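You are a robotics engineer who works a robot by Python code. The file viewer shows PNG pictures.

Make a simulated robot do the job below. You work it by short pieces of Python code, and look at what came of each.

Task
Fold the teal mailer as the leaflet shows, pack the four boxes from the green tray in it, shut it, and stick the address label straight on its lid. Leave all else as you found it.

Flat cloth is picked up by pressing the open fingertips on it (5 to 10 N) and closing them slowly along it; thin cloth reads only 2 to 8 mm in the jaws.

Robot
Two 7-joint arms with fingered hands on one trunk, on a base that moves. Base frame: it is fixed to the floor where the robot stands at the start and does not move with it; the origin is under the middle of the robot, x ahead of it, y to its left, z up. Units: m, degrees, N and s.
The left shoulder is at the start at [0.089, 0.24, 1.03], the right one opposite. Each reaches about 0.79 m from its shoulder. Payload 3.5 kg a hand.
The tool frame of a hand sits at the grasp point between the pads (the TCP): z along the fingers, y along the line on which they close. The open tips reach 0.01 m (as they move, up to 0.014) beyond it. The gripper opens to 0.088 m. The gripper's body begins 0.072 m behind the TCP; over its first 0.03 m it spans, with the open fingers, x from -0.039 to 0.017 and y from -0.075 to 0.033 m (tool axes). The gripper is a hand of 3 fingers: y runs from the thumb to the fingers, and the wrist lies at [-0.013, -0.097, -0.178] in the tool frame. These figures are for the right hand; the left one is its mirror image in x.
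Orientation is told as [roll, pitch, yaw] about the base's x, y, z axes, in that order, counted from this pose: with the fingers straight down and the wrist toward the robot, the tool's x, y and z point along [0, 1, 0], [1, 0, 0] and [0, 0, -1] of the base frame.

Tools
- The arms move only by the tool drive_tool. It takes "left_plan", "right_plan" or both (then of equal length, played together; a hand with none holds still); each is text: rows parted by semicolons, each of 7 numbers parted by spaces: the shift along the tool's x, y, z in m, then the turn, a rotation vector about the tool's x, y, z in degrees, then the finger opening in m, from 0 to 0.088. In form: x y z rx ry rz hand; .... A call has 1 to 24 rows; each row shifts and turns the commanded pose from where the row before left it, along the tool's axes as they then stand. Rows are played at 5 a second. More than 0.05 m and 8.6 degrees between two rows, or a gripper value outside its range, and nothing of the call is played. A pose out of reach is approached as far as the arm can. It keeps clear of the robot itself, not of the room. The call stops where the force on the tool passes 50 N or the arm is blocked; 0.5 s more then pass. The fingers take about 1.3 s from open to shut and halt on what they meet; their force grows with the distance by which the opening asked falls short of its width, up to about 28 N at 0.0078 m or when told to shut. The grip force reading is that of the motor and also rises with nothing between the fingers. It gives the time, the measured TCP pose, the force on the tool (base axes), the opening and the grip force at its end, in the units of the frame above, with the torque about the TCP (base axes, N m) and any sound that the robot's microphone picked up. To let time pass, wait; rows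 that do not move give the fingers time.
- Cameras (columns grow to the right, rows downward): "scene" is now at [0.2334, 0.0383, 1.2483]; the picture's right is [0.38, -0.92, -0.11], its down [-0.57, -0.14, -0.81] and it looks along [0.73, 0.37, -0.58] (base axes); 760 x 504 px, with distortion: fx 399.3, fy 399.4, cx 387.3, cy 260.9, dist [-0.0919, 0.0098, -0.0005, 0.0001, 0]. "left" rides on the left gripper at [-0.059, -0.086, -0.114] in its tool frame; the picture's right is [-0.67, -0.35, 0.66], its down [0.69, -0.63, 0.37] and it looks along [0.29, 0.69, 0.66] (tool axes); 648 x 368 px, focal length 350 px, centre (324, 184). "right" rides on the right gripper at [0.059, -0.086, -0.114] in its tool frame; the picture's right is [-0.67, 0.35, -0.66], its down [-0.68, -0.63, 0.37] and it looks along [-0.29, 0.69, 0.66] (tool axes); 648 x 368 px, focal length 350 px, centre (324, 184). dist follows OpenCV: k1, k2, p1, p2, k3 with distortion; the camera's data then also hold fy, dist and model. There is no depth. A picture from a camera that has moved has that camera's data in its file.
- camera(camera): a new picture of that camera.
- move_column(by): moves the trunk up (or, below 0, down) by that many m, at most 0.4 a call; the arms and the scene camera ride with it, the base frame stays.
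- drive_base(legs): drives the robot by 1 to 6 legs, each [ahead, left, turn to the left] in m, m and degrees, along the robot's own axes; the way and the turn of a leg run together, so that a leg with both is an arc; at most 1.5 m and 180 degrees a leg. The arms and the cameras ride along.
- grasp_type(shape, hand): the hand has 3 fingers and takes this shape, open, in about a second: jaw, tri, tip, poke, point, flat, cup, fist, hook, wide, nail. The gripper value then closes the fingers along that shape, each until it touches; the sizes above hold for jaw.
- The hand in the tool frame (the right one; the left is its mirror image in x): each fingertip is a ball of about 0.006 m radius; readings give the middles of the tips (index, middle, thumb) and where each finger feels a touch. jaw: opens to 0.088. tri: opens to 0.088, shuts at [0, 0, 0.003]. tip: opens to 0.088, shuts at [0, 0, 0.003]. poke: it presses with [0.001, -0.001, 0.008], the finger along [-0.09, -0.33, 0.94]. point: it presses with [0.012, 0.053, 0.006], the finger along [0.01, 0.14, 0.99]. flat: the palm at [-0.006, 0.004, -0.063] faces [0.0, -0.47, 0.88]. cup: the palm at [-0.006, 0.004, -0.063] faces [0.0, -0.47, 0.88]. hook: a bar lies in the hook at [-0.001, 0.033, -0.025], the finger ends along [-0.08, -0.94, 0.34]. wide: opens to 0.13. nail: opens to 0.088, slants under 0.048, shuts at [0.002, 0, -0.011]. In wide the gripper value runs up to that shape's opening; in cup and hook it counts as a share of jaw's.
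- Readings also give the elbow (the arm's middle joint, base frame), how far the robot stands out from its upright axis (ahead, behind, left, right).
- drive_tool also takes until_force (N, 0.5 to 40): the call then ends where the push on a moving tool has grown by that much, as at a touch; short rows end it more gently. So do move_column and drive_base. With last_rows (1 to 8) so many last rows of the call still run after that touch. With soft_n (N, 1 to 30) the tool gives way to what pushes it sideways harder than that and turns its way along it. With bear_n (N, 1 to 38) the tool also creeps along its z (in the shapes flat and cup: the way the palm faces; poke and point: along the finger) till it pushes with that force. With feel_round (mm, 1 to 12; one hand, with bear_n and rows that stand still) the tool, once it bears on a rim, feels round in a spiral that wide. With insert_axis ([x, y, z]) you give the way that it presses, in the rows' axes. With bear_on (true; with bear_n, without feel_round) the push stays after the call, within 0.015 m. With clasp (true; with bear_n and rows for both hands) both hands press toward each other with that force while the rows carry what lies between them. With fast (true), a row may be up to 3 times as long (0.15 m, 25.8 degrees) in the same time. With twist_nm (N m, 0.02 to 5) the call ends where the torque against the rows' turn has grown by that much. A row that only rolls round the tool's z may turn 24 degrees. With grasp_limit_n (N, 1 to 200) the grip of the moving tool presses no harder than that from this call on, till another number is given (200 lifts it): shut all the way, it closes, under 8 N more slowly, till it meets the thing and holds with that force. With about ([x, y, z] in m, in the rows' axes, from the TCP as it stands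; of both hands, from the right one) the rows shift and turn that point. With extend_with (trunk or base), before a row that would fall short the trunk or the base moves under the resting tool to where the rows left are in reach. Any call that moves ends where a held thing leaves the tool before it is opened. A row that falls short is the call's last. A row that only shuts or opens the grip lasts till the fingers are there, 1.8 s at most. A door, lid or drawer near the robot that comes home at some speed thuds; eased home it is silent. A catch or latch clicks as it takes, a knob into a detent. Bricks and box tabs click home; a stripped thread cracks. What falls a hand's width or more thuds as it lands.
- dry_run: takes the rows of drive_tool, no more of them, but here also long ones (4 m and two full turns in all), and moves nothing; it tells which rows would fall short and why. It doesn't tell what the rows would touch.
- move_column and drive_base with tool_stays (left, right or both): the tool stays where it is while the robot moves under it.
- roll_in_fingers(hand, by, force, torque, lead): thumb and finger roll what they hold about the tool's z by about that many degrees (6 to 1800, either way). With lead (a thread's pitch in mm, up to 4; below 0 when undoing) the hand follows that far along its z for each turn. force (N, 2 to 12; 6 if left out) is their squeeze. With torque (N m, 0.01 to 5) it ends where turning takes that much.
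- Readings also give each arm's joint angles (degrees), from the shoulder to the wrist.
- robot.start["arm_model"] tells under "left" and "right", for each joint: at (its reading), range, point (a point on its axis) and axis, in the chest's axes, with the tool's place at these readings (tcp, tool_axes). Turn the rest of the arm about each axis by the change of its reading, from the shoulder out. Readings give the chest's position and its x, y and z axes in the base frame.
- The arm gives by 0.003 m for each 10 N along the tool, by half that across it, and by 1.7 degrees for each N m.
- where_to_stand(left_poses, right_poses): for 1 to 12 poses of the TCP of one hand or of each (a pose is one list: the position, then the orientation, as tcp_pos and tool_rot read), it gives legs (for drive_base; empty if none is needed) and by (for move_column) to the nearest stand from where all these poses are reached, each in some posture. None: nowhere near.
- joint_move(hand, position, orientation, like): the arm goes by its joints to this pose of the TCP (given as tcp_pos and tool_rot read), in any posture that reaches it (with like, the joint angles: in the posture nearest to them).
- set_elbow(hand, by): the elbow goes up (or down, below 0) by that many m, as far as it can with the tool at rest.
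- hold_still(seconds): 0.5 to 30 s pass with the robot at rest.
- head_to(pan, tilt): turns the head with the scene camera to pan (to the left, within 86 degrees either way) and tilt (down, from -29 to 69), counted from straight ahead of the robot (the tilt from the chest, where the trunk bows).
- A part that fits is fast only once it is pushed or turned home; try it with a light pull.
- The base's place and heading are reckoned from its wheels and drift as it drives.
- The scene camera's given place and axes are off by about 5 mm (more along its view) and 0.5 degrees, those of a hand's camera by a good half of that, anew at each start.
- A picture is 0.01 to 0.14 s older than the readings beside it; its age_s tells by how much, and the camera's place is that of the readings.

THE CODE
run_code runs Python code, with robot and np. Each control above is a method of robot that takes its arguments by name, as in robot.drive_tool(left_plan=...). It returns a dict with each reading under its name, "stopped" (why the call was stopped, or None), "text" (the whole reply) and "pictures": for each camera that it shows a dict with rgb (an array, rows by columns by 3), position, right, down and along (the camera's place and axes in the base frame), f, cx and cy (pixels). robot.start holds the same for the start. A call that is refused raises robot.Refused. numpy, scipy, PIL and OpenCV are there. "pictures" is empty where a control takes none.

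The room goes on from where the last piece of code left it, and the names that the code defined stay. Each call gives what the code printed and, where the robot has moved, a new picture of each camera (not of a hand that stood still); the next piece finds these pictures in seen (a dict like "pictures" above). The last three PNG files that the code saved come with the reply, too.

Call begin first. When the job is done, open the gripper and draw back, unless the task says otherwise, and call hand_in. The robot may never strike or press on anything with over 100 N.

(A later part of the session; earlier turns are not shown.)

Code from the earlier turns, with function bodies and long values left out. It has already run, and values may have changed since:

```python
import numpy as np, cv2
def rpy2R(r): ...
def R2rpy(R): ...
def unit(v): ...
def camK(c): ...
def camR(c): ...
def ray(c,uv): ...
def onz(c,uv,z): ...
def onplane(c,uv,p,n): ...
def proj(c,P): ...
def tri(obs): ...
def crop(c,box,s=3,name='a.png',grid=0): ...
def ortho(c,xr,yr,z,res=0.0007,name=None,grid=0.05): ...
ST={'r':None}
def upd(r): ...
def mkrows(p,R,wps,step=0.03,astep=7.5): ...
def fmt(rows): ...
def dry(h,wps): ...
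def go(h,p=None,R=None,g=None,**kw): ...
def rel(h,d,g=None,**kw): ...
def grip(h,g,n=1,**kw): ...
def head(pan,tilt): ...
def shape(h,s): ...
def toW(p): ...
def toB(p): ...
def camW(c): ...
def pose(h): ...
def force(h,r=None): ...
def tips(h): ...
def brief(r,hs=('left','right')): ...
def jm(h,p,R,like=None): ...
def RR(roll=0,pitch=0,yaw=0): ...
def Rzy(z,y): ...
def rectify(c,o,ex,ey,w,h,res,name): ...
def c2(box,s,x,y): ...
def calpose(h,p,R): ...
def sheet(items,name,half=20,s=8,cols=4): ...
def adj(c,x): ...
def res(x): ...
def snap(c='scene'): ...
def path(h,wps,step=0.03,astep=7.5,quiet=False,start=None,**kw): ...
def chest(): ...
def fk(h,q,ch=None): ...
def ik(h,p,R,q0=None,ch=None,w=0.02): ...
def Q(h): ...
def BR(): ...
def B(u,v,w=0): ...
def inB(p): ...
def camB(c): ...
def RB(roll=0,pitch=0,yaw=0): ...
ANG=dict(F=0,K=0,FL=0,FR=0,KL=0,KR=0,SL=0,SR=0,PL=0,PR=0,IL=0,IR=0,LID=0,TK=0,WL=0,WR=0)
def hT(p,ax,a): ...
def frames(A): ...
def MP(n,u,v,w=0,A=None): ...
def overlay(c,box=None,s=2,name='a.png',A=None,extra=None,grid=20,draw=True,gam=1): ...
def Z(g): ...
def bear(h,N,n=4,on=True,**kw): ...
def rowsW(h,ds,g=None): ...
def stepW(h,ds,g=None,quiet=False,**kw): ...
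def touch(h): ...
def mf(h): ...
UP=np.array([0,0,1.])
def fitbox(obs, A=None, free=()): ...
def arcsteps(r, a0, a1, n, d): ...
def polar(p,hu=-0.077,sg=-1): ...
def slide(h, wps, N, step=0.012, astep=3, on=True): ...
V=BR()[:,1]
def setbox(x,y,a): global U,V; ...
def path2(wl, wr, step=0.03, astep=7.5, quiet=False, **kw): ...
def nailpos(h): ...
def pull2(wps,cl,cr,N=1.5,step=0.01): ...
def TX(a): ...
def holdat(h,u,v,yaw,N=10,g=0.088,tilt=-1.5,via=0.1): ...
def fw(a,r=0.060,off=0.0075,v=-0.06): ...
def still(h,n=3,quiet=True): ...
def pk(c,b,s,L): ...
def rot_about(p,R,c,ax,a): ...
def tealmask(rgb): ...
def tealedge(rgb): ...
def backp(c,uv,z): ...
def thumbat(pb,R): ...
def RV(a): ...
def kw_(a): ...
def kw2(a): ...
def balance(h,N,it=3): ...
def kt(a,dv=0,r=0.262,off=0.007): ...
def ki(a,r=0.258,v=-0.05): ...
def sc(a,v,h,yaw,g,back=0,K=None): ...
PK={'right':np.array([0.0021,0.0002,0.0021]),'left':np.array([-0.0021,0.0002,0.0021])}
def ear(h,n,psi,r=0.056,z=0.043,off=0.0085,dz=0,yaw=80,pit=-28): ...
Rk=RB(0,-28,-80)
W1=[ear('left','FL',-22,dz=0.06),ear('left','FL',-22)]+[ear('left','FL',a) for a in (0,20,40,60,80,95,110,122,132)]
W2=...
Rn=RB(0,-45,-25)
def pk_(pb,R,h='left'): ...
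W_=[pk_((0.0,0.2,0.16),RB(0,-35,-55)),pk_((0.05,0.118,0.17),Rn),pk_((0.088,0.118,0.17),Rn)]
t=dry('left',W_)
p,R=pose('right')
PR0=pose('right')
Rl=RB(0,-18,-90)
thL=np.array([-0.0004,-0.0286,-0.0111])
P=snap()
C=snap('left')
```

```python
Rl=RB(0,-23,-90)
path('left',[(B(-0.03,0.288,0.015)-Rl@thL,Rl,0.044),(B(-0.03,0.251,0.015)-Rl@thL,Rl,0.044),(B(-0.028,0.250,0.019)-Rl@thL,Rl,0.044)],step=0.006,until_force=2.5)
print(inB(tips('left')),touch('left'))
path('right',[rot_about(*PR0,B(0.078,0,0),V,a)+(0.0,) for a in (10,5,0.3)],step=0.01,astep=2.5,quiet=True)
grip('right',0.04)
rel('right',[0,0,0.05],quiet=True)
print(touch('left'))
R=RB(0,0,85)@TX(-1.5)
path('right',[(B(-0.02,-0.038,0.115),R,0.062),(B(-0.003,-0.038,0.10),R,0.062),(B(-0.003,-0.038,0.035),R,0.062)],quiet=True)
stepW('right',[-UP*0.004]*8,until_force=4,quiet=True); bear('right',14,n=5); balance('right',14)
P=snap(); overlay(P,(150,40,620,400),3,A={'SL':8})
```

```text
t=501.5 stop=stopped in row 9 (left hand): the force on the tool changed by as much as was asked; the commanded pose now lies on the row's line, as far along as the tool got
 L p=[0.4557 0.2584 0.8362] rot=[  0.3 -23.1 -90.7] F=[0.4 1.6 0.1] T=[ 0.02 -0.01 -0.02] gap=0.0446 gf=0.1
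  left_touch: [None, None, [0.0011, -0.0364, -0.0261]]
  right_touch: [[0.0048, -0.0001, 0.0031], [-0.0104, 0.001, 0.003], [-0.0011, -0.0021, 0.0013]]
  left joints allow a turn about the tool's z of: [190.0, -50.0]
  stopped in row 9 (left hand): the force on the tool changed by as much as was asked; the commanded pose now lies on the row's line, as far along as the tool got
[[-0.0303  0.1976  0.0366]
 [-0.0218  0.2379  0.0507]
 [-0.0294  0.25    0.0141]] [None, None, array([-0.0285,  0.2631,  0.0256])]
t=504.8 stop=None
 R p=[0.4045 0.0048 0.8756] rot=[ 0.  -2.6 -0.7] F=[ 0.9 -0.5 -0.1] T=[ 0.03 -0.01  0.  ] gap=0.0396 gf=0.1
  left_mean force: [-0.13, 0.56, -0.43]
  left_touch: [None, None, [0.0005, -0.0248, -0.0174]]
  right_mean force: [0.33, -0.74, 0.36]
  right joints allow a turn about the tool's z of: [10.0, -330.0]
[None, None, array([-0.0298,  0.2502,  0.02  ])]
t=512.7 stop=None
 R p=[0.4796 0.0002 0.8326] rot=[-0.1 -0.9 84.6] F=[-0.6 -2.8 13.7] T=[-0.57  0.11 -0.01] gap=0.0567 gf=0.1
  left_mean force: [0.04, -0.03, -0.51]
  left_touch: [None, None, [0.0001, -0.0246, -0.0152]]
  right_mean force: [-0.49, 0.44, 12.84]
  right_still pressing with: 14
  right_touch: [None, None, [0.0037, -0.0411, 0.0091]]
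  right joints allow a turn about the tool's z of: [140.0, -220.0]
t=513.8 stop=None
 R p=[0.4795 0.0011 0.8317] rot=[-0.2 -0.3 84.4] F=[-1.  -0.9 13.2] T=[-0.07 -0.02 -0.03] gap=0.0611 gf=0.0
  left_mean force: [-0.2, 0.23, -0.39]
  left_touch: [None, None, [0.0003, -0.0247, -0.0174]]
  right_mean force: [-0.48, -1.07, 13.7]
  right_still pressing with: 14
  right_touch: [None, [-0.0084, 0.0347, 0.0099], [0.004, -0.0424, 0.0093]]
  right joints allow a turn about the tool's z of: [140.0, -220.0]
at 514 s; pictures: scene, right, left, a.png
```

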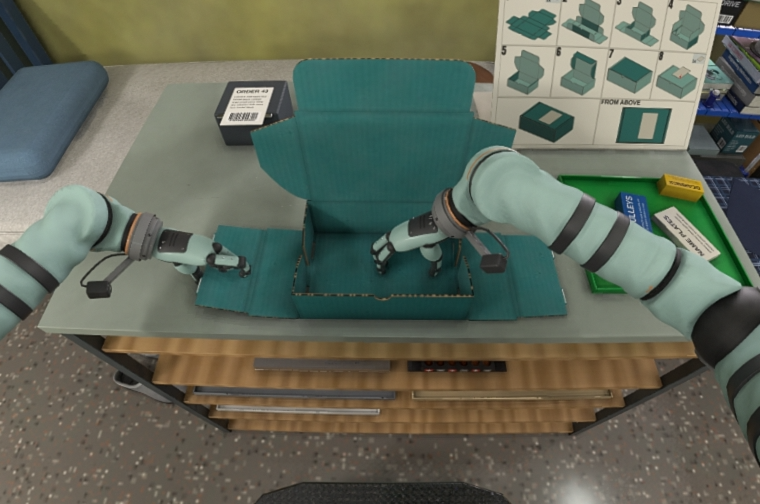

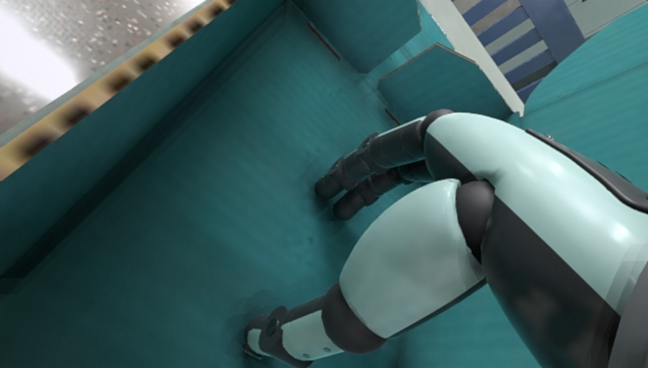

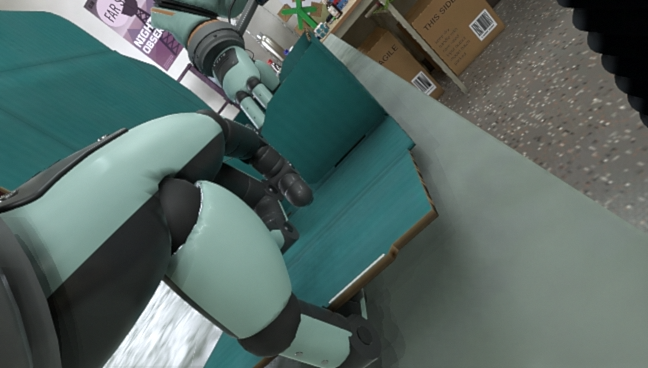

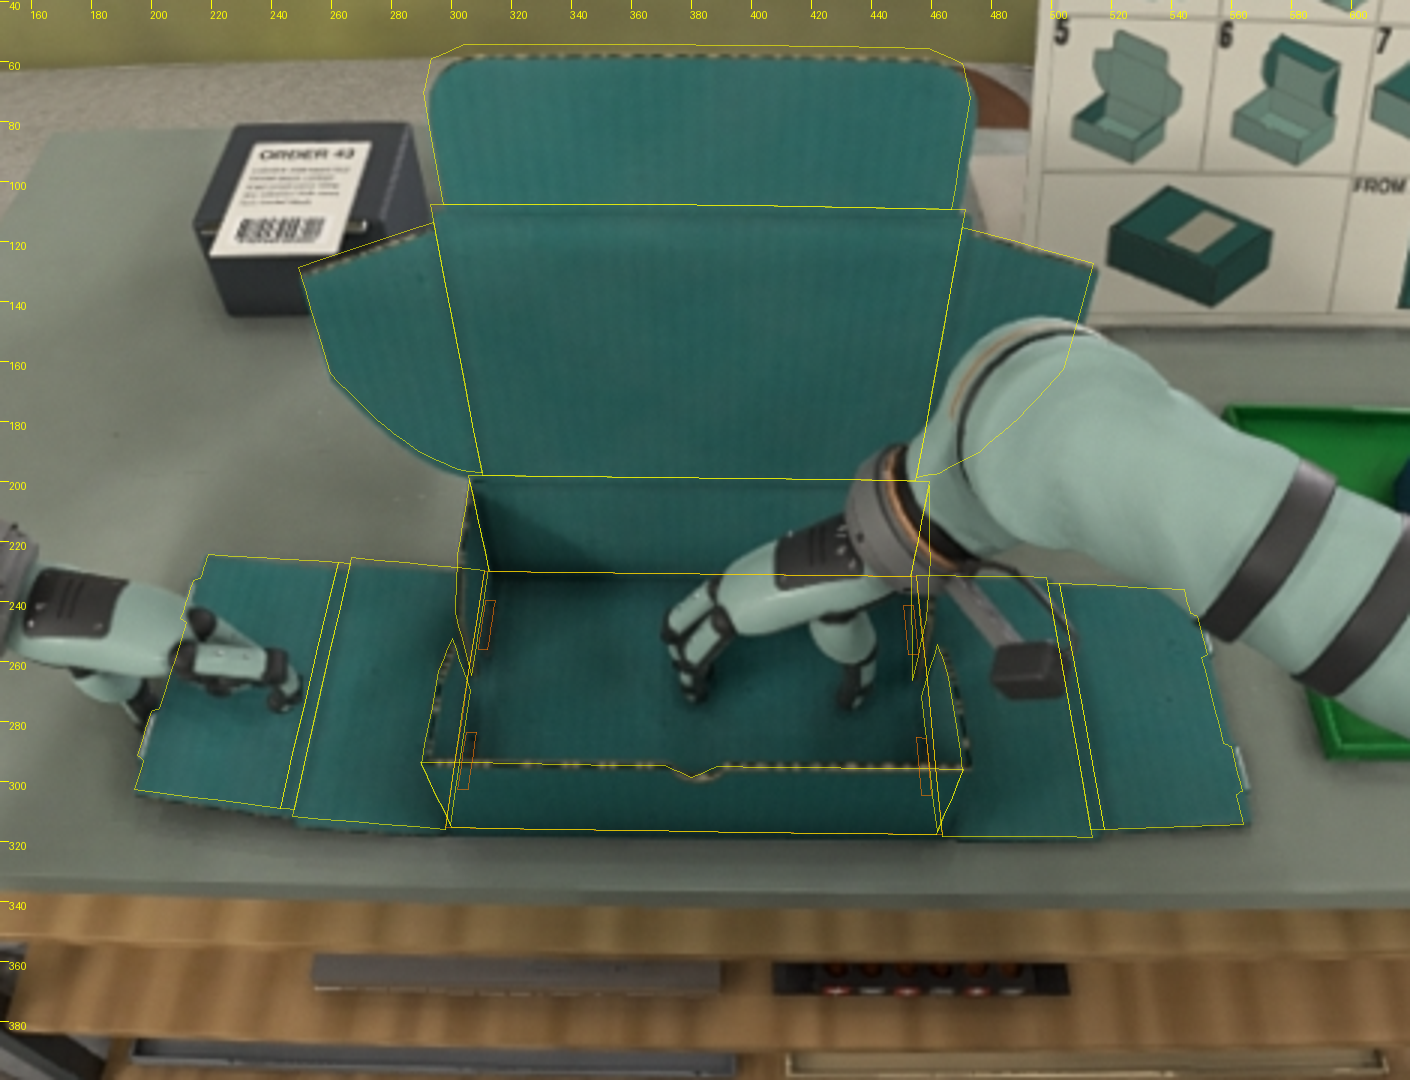

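```python
setbox(0.4826,0.0366,-0.4)
def sd(h,S,beta,pit,g=0.044,u=-0.02,vf=0.2515,off=0.0062):
    n='L' if h=='left' else 'R'; s=1 if n=='L' else -1
    R=RB(0,pit,-s*88)
    p=MP('I'+n,u,s*vf,-off,{'S'+n:S,'P'+n:beta/2,'I'+n:beta/2})
    return (p-R@np.array([0,-(g/2+0.0066),-0.0113]),R,g)
W_=[sd('left',12,8,-23,u=-0.028),sd('left',25,14,-23,u=-0.025),sd('left',45,14,-18),sd('left',60,14,-14),sd('left',75,14,-10),sd('left',88,14,-8)]
t=dry('left',W_); print(t); assert t.startswith('every')
for w in (W_[:2],W_[2:4]):
    r=path('left',w,step=0.008,astep=3,quiet=True); still('left',3); print(inB(tips('left')[2]),mf('left'),touch('left'),mf('right'))
    assert not r['stopped']
P=snap(); overlay(P,(180,130,480,360),4,A={'SL':60,'PL':7,'IL':7})
C=snap('left'); overlay(C,None,2,'b.png',A={'SL':60,'PL':7,'IL':7})
```

```text
every row is in reach
left fingertips at the last pose, as now bent (base frame): [[0.49, 0.14, 0.964], [0.484, 0.175, 0.987], [0.468, 0.191, 0.957]]
[-0.0243  0.2354  0.0665] [ 0.32  0.49 -0.86] [None, None, array([-0.0246,  0.2315,  0.0714])] [-1.65 -1.37 13.91]
[-0.0193  0.176   0.1208] [-0.66  0.55 -0.18] [None, None, array([-0.0198,  0.1722,  0.1231])] [ 0.68  1.87 13.86]
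at 521 s; pictures: scene, right, left, a.png, b.png
```

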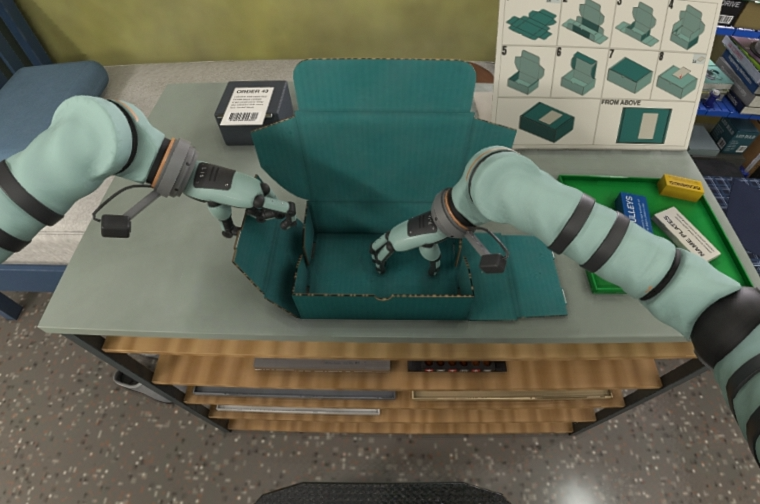

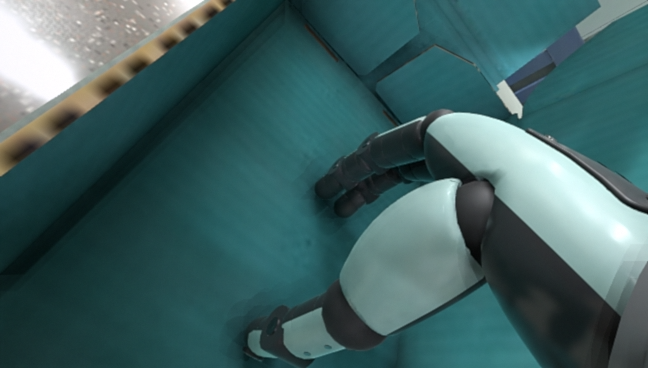

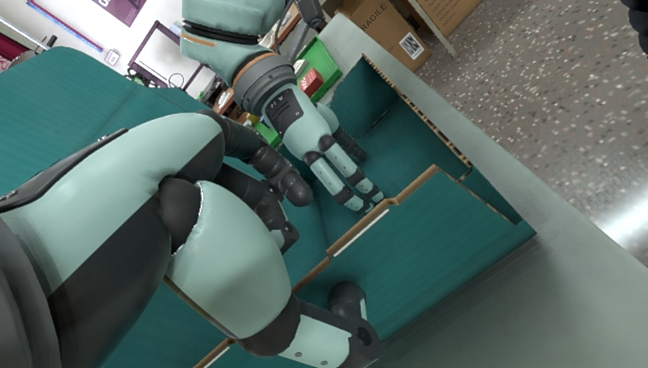

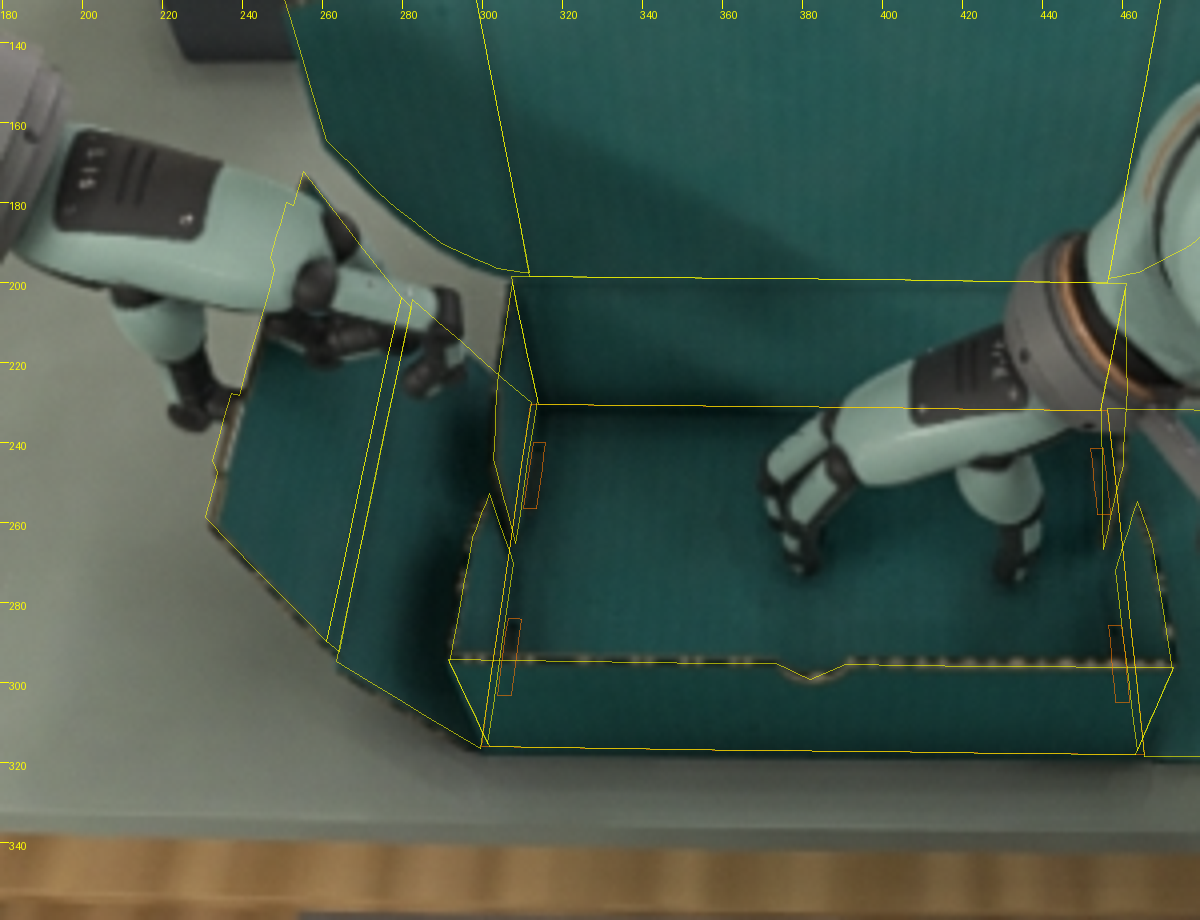

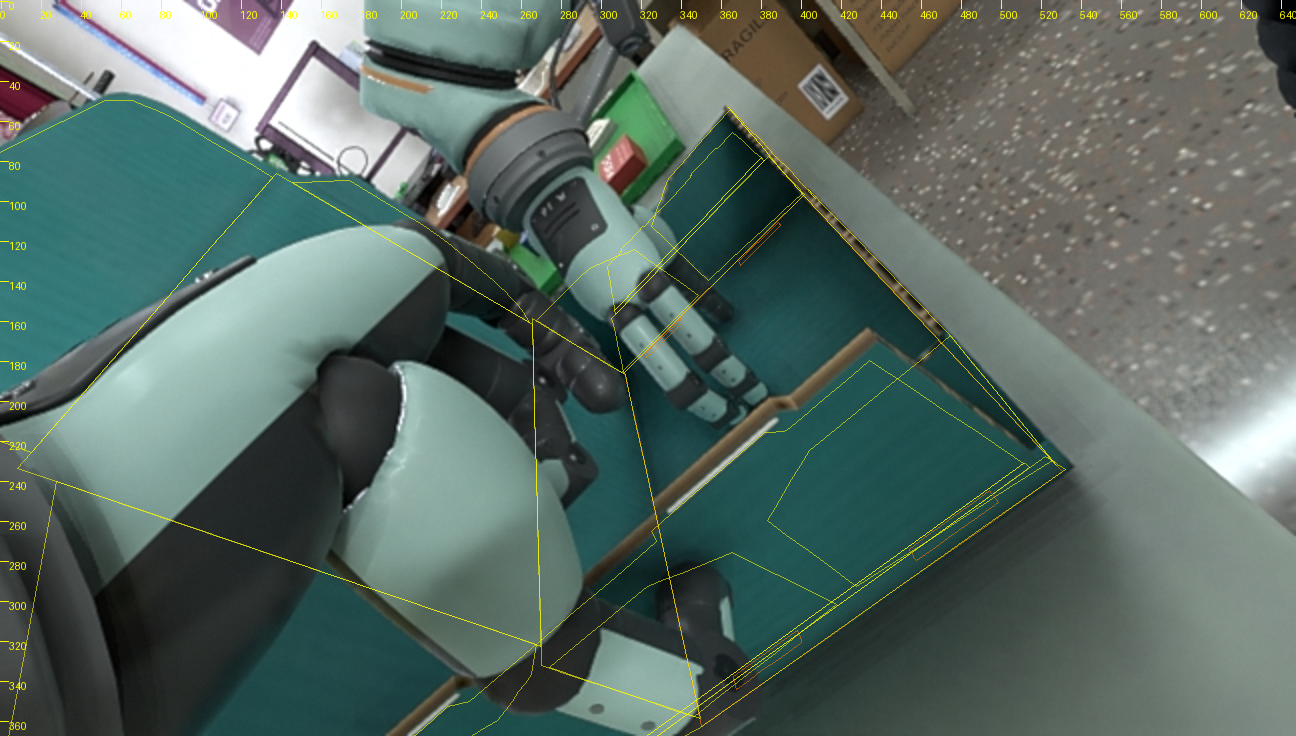

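```python
setbox(0.4822,0.0375,-0.4)
for w in (W_[4:],[sd('left',90,25,-6),sd('left',90,40,-4,0.035)],[sd('left',90,58,0,0.025),sd('left',90,75,0,0.02)]):
    r=path('left',w,step=0.008,astep=3,quiet=True); still('left',3); print(inB(tips('left')[2]),mf('left'),touch('left'),mf('right'))
    assert not r['stopped'] and np.linalg.norm(mf('left'))<8
P=snap(); overlay(P,(230,170,430,340),6,A={'SL':90,'PL':37,'IL':37})
C=snap('left'); overlay(C,None,2,'b.png',A={'SL':90,'PL':37,'IL':37},draw=False)
```

```text
[-0.0213  0.1132  0.1352] [-0.42  0.43 -0.04] [None, None, array([-0.021 ,  0.1083,  0.1342])] [ 0.92  2.3  14.02]
[-0.0204  0.0847  0.1256] [0.75 1.94 0.99] [None, None, array([-0.0173,  0.0792,  0.1193])] [ 0.55  1.18 14.26]
[-0.0217  0.0615  0.0973] [ 0.21 -0.08  1.79] [None, None, array([-0.0185,  0.0565,  0.0901])] [ 0.2  -0.46 14.  ]
at 529 s; pictures: scene, left, a.png, b.png
```

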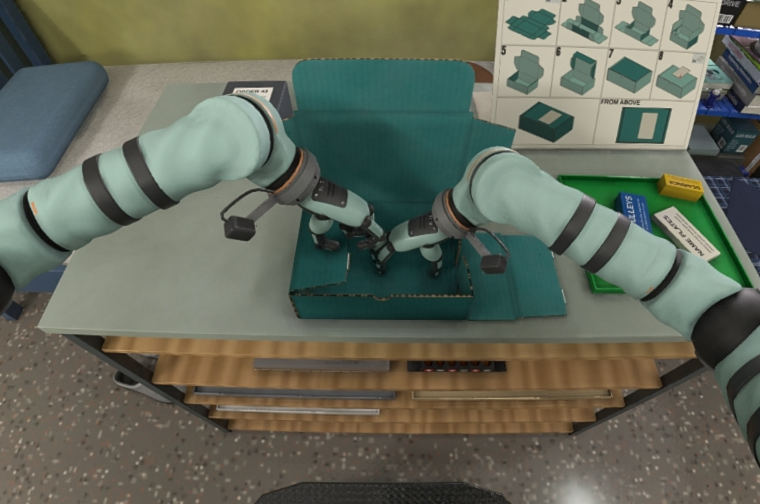

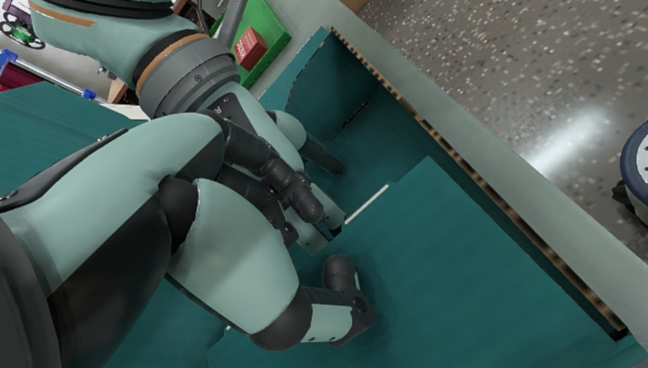

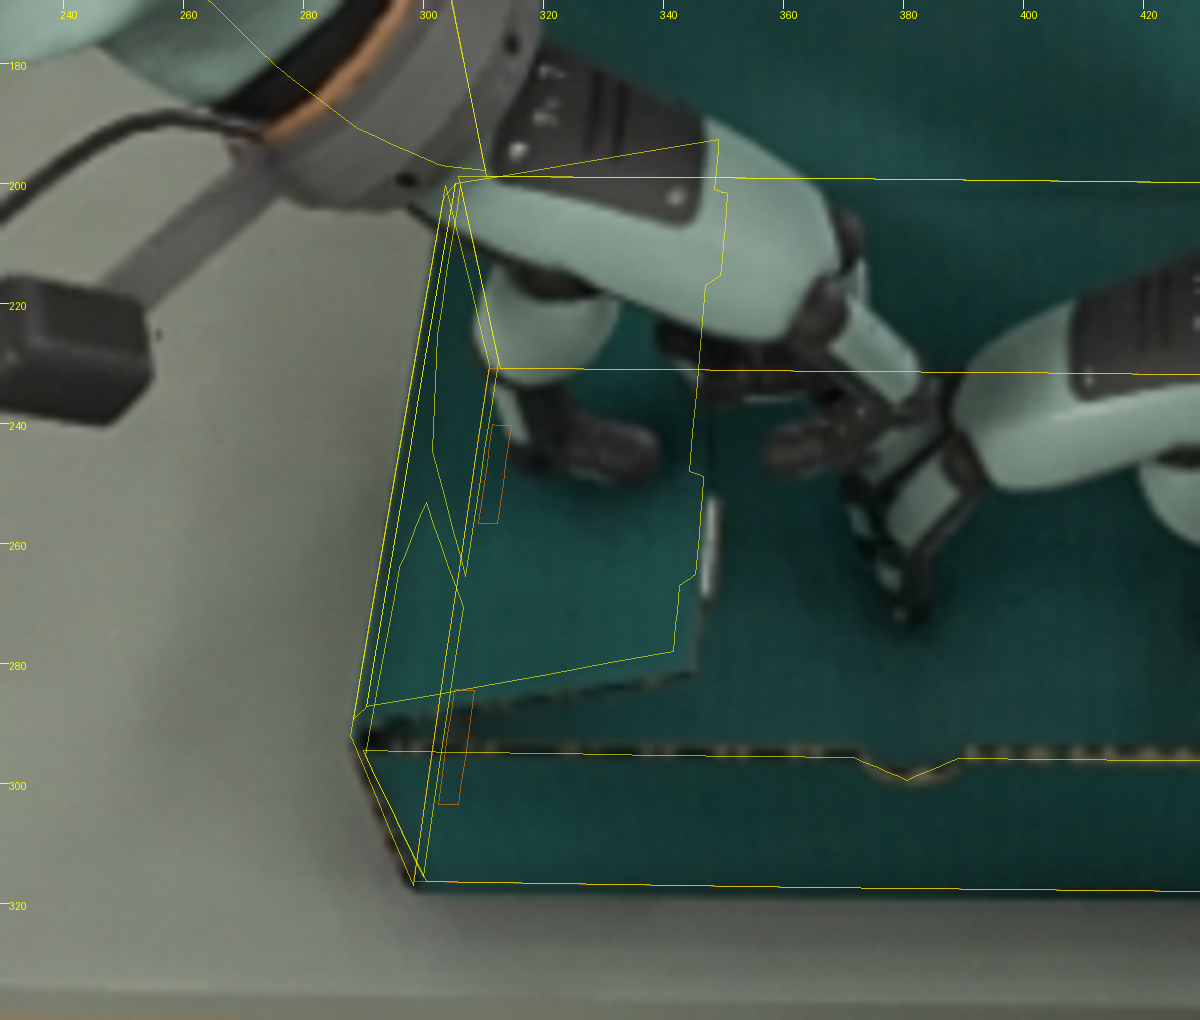

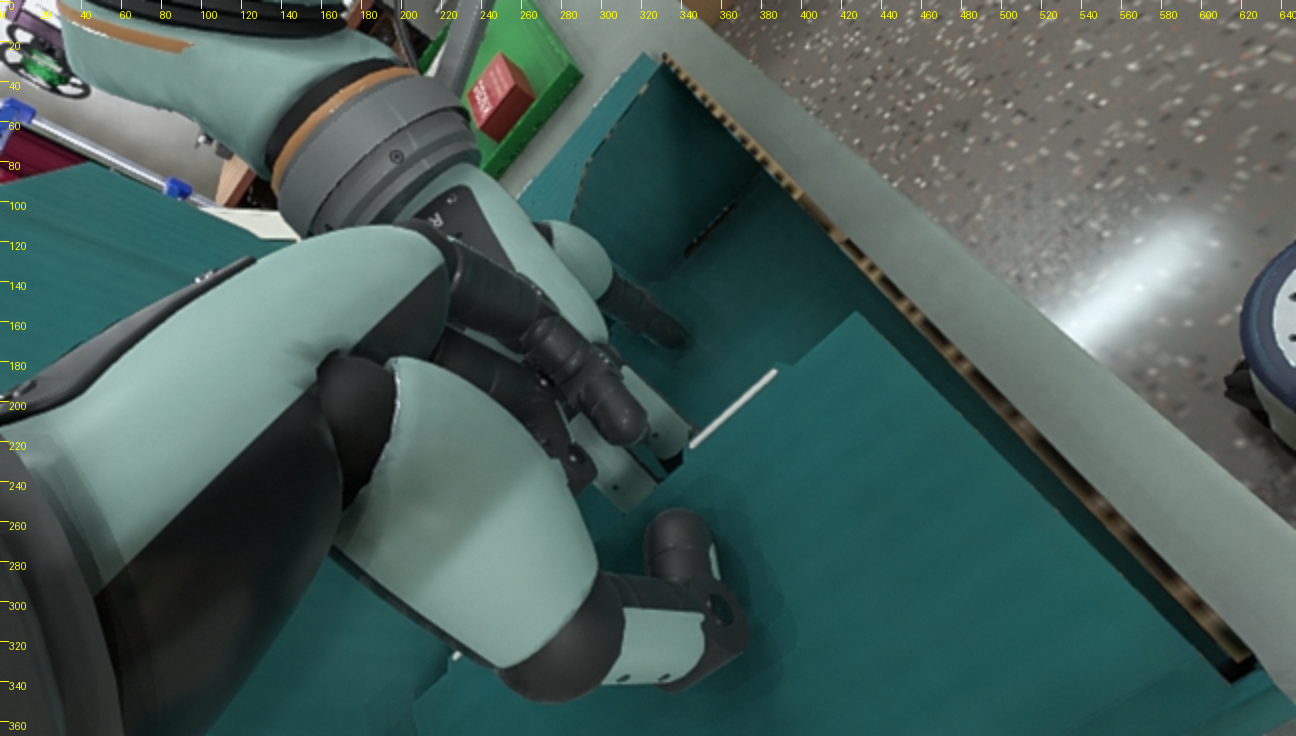

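```python
path('left',[sd('left',88,50,-3,0.03),sd('left',78,40,-8,0.044),sd('left',62,30,-12),sd('left',52,22,-12)],step=0.012,quiet=True)
print(touch('left'))
p,R=pose('left')
path('left',[(p+[0,0.01,0.04],R,0.044),(B(-0.03,0.27,0.17),RB(0,-10,-60),0.044)],quiet=True)
shape('left','jaw')
P=snap(); overlay(P,(210,150,410,340),6,A={'SL':60,'PL':20,'IL':20},draw=False)
C=snap('left'); overlay(C,None,2,'b.png',draw=False)
```

```text
[None, array([-0.0079,  0.1475,  0.1313]), None]
at 535 s; pictures: scene, left, a.png, b.png
```

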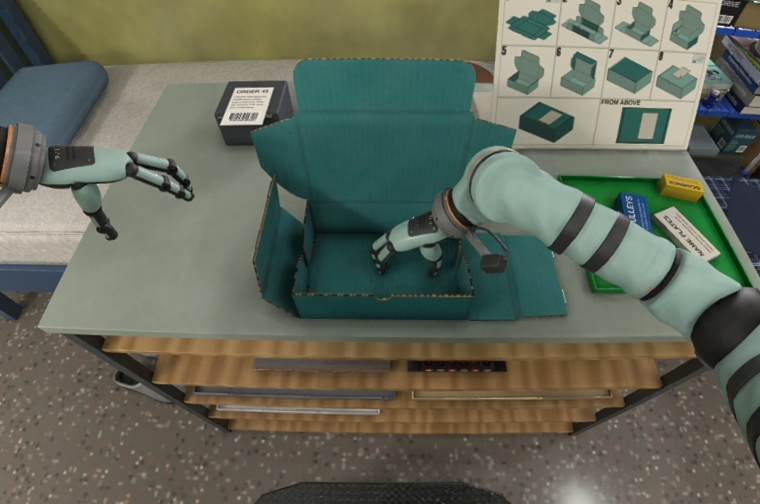

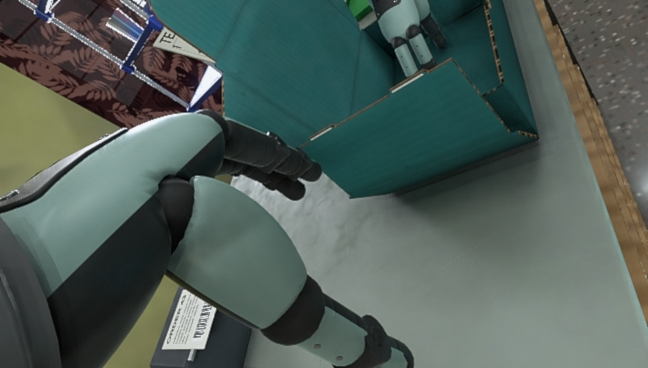

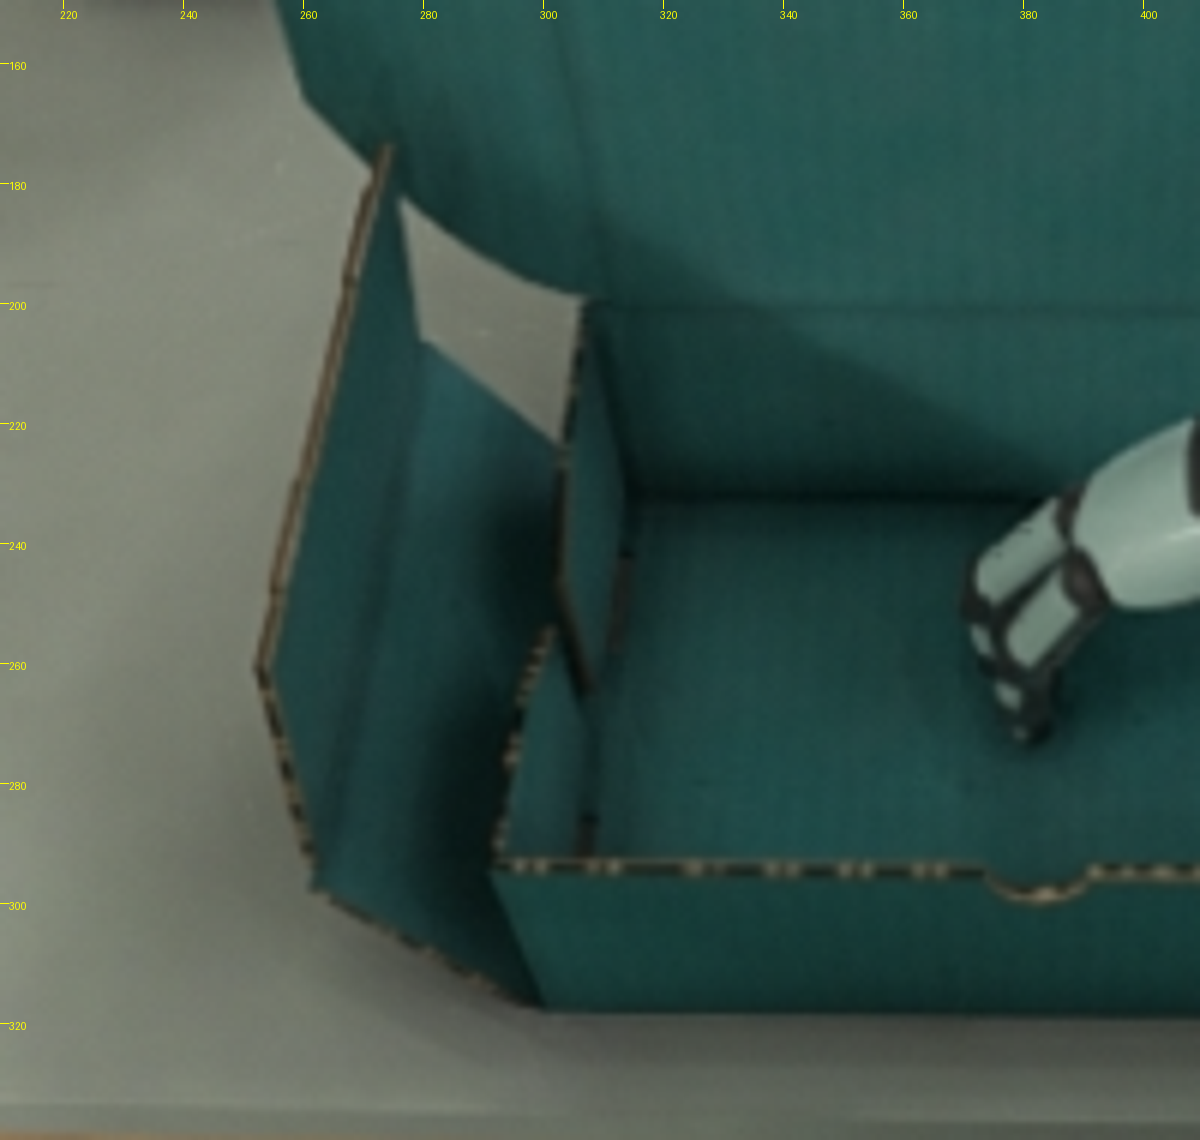

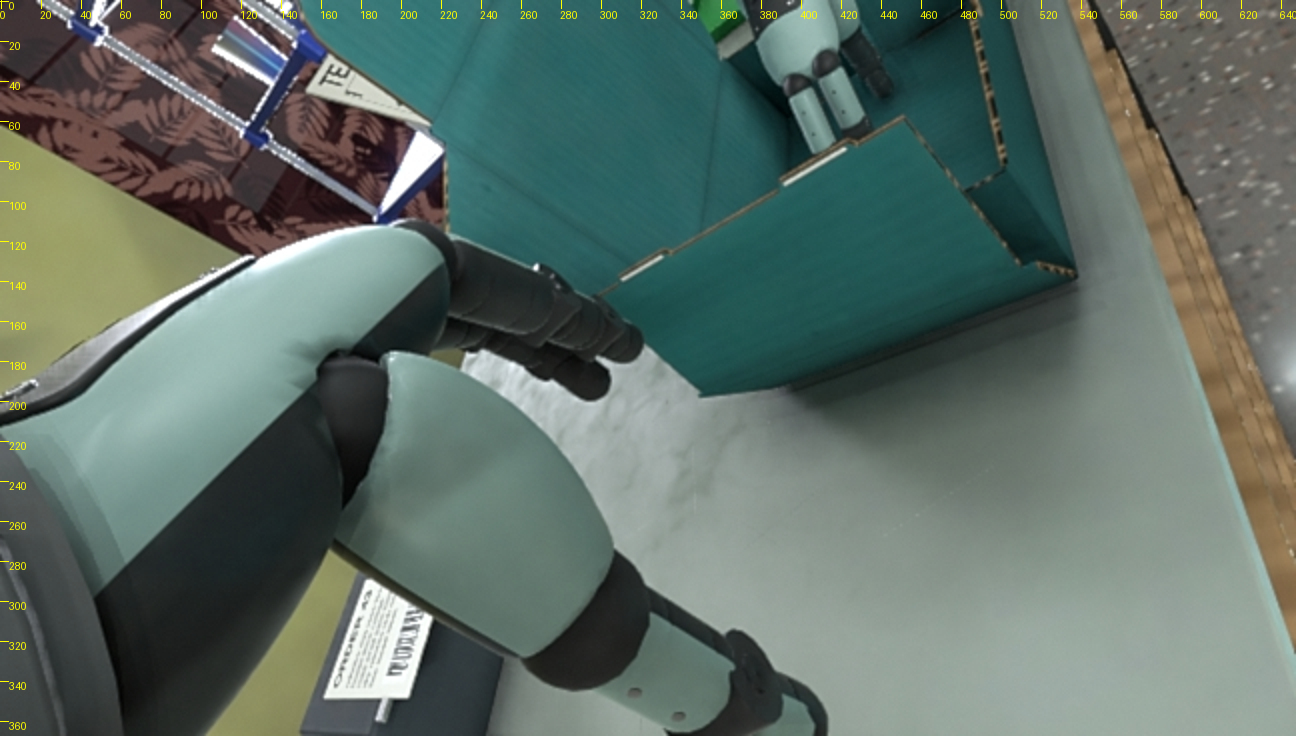

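```python
ANG.update(SL=58,PL=20,IL=20)
fitbox(pk(P,(210,150),6,[('IL',-.071,.2645,263,672),('IL',.071,.2645,388,146),('SL',-.078,.189,314,888),('SL',-.078,.1175,540,1010),('F',-.148,.1145,494,866),('K',.149,.1145,583,301),('B',.025,.1115,617,655)])+pk(C,(0,0),2,[('IL',-.071,.2645,903,117),('SL',.078,.189,699,396),('SL',-.078,.1175,1076,275),('PL',-.074,.189,1022,263)])+[(P,'IR',-.071,-.2645,(566.5,315.5))],free=('SL','PL','IL','F','K'))
overlay(P,(210,150,410,340),6)
```

```text
box {'c': array([0.4799, 0.0364]), 'a': np.float64(-0.04627208762820956)} {'SL': 58.5, 'PL': 0.4, 'IL': 40.0, 'F': 89.4, 'K': 86.1} res [ 0.2 -0.3 -0.1  0.1  0.8  0.1  0.3  0.8  0.2  0.   0.2  0.  -0.4 -0.1  0.   0.1 -1.  -0.9  1.3 -0.3 -0.2  1.3 -0.3 -0.6]
at 535 s; pictures: a.png
```

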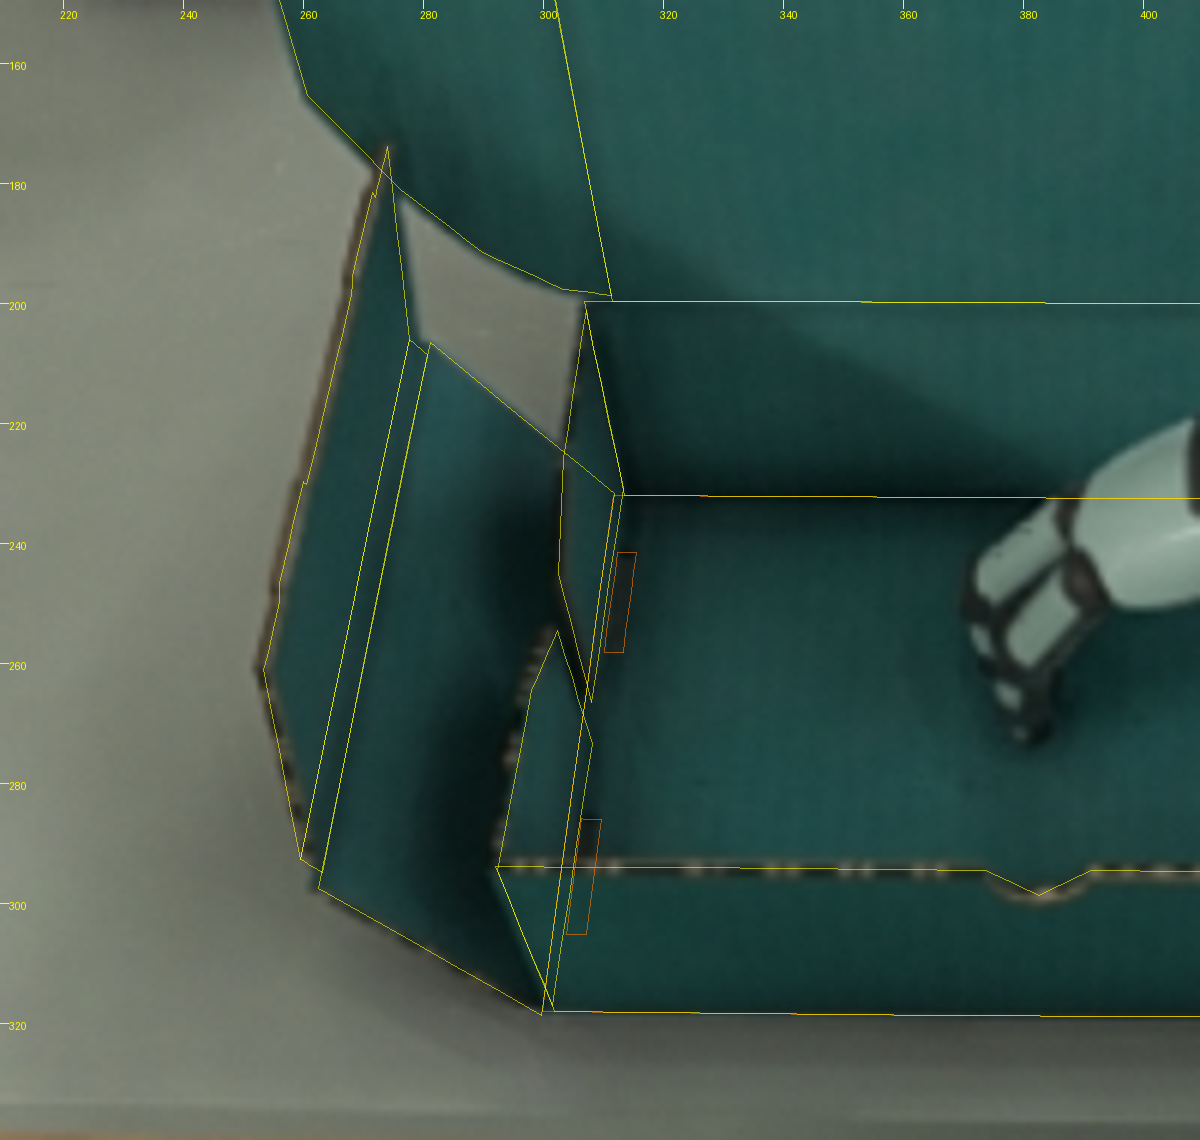

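```python
setbox(0.4802,0.0368,-0.05)
def fpos(S,beta,r,off=0.0078):
    p=inB(MP('IL',0,0.1955+r,-off,{'SL':S,'PL':beta/2,'IL':beta/2})); return np.array([0.1175-p[1],p[2]])
def jaw2(h,f,pit=None,g=None,t=None,u=-0.003):
    s=1 if h=='left' else -1
    if t is not None:
        d=np.array(f)-np.array(t); pit=-np.degrees(np.arctan2(d[1],d[0])); g=max(0,np.linalg.norm(d)-0.0125)
    R=RB(0,pit,-s*90)
    return (B(u,s*(0.1175-f[0]),f[1])-R@np.array([s*0.002,g/2+0.006,0.003]),R,g)
h='left'
WA=[jaw2(h,fpos(58,40,0.05,0.03),-35,0.06),jaw2(h,fpos(58,40,0.05,0.012),-35,0.06)]
WB=[jaw2(h,fpos(S,b,0.05),pt,0.06) for S,b,pt in ((65,42,-35),(75,45,-35),(85,50,-33),(90,58,-31),(90,72,-28))]+[jaw2(h,fpos(90,90,0.05),t=(-0.009,0.058))]
WC=[jaw2(h,fpos(90,90+ph,r),t=(-0.0075,zt)) for ph,r,zt in ((12,0.05,0.056),(25,0.05,0.052),(38,0.049,0.046),(50,0.047,0.041),(60,0.046,0.037))]
for w in WB[-1:]+WC: print(inB(w[0]),R2rpy(w[1]),w[2])
t=dry(h,WA+WB+WC); print(t); assert t.startswith('every')
path(h,WA,quiet=True); print(Q(h))
for w in (WB[:3],WB[3:],WC[:2]):
    r=path(h,w,step=0.007,astep=3,quiet=True); still(h,3); print(inB(tips(h)).round(4).tolist(),mf(h),touch(h),mf('right'),ST['r'][h+'_finger_force'])
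    assert not r['stopped'] and np.linalg.norm(mf(h))<10
P=snap(); overlay(P,(230,170,430,340),6,A={'SL':90,'PL':57,'IL':58})
C=snap('left'); overlay(C,None,2,'b.png',draw=False)
```

```text
[-0.005   0.0956  0.0743] [  0.     -22.9245 -90.05  ] 0.05654984545265876
[-0.005   0.094   0.0679] [  0.     -15.7786 -90.05  ] 0.053050507860366594
[-0.005   0.0944  0.06  ] [  0.      -9.1589 -90.05  ] 0.04988928289577521
[-0.005   0.0967  0.0517] [  0.      -5.3634 -90.05  ] 0.04450642513802025
[-0.005   0.1     0.0454] [  0.      -3.1413 -90.05  ] 0.037369099836840516
[-0.005   0.1031  0.0406] [  0.      -1.6383 -90.05  ] 0.031051319481937786
every row is in reach
left fingertips at the last pose, as now bent (base frame): [[0.496, 0.136, 0.86], [0.511, 0.141, 0.858], [0.465, 0.231, 0.858]]
[ 36.   54.6 -23.7  88.2 153.4 -84.  -53.9]
[[-0.0122, 0.0913, 0.1202], [0.0012, 0.0922, 0.1197], [-0.0076, 0.153, 0.0825]] [0.19 0.45 0.13] [array([-0.0153,  0.0851,  0.1163]), None, None] [ 0.55 -0.02 13.98] 0.0
[[-0.008, 0.0628, 0.0844], [0.0058, 0.0638, 0.0847], [-0.0031, 0.1285, 0.0592]] [-0.08  0.43  1.65] [None, array([0.006 , 0.059 , 0.0794]), None] [ 0.26  0.08 14.22] 0.1
[[-0.0135, 0.0646, 0.0615], [0.0018, 0.0627, 0.062], [-0.0079, 0.1254, 0.053]] [0.1  1.95 2.91] [array([-0.0121,  0.067 ,  0.0573]), array([0.0036, 0.0613, 0.0556]), array([-0.0075,  0.1191,  0.0529])] [ 0.36  0.84 14.39] 0.4
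at 548 s; pictures: scene, left, a.png, b.png
```

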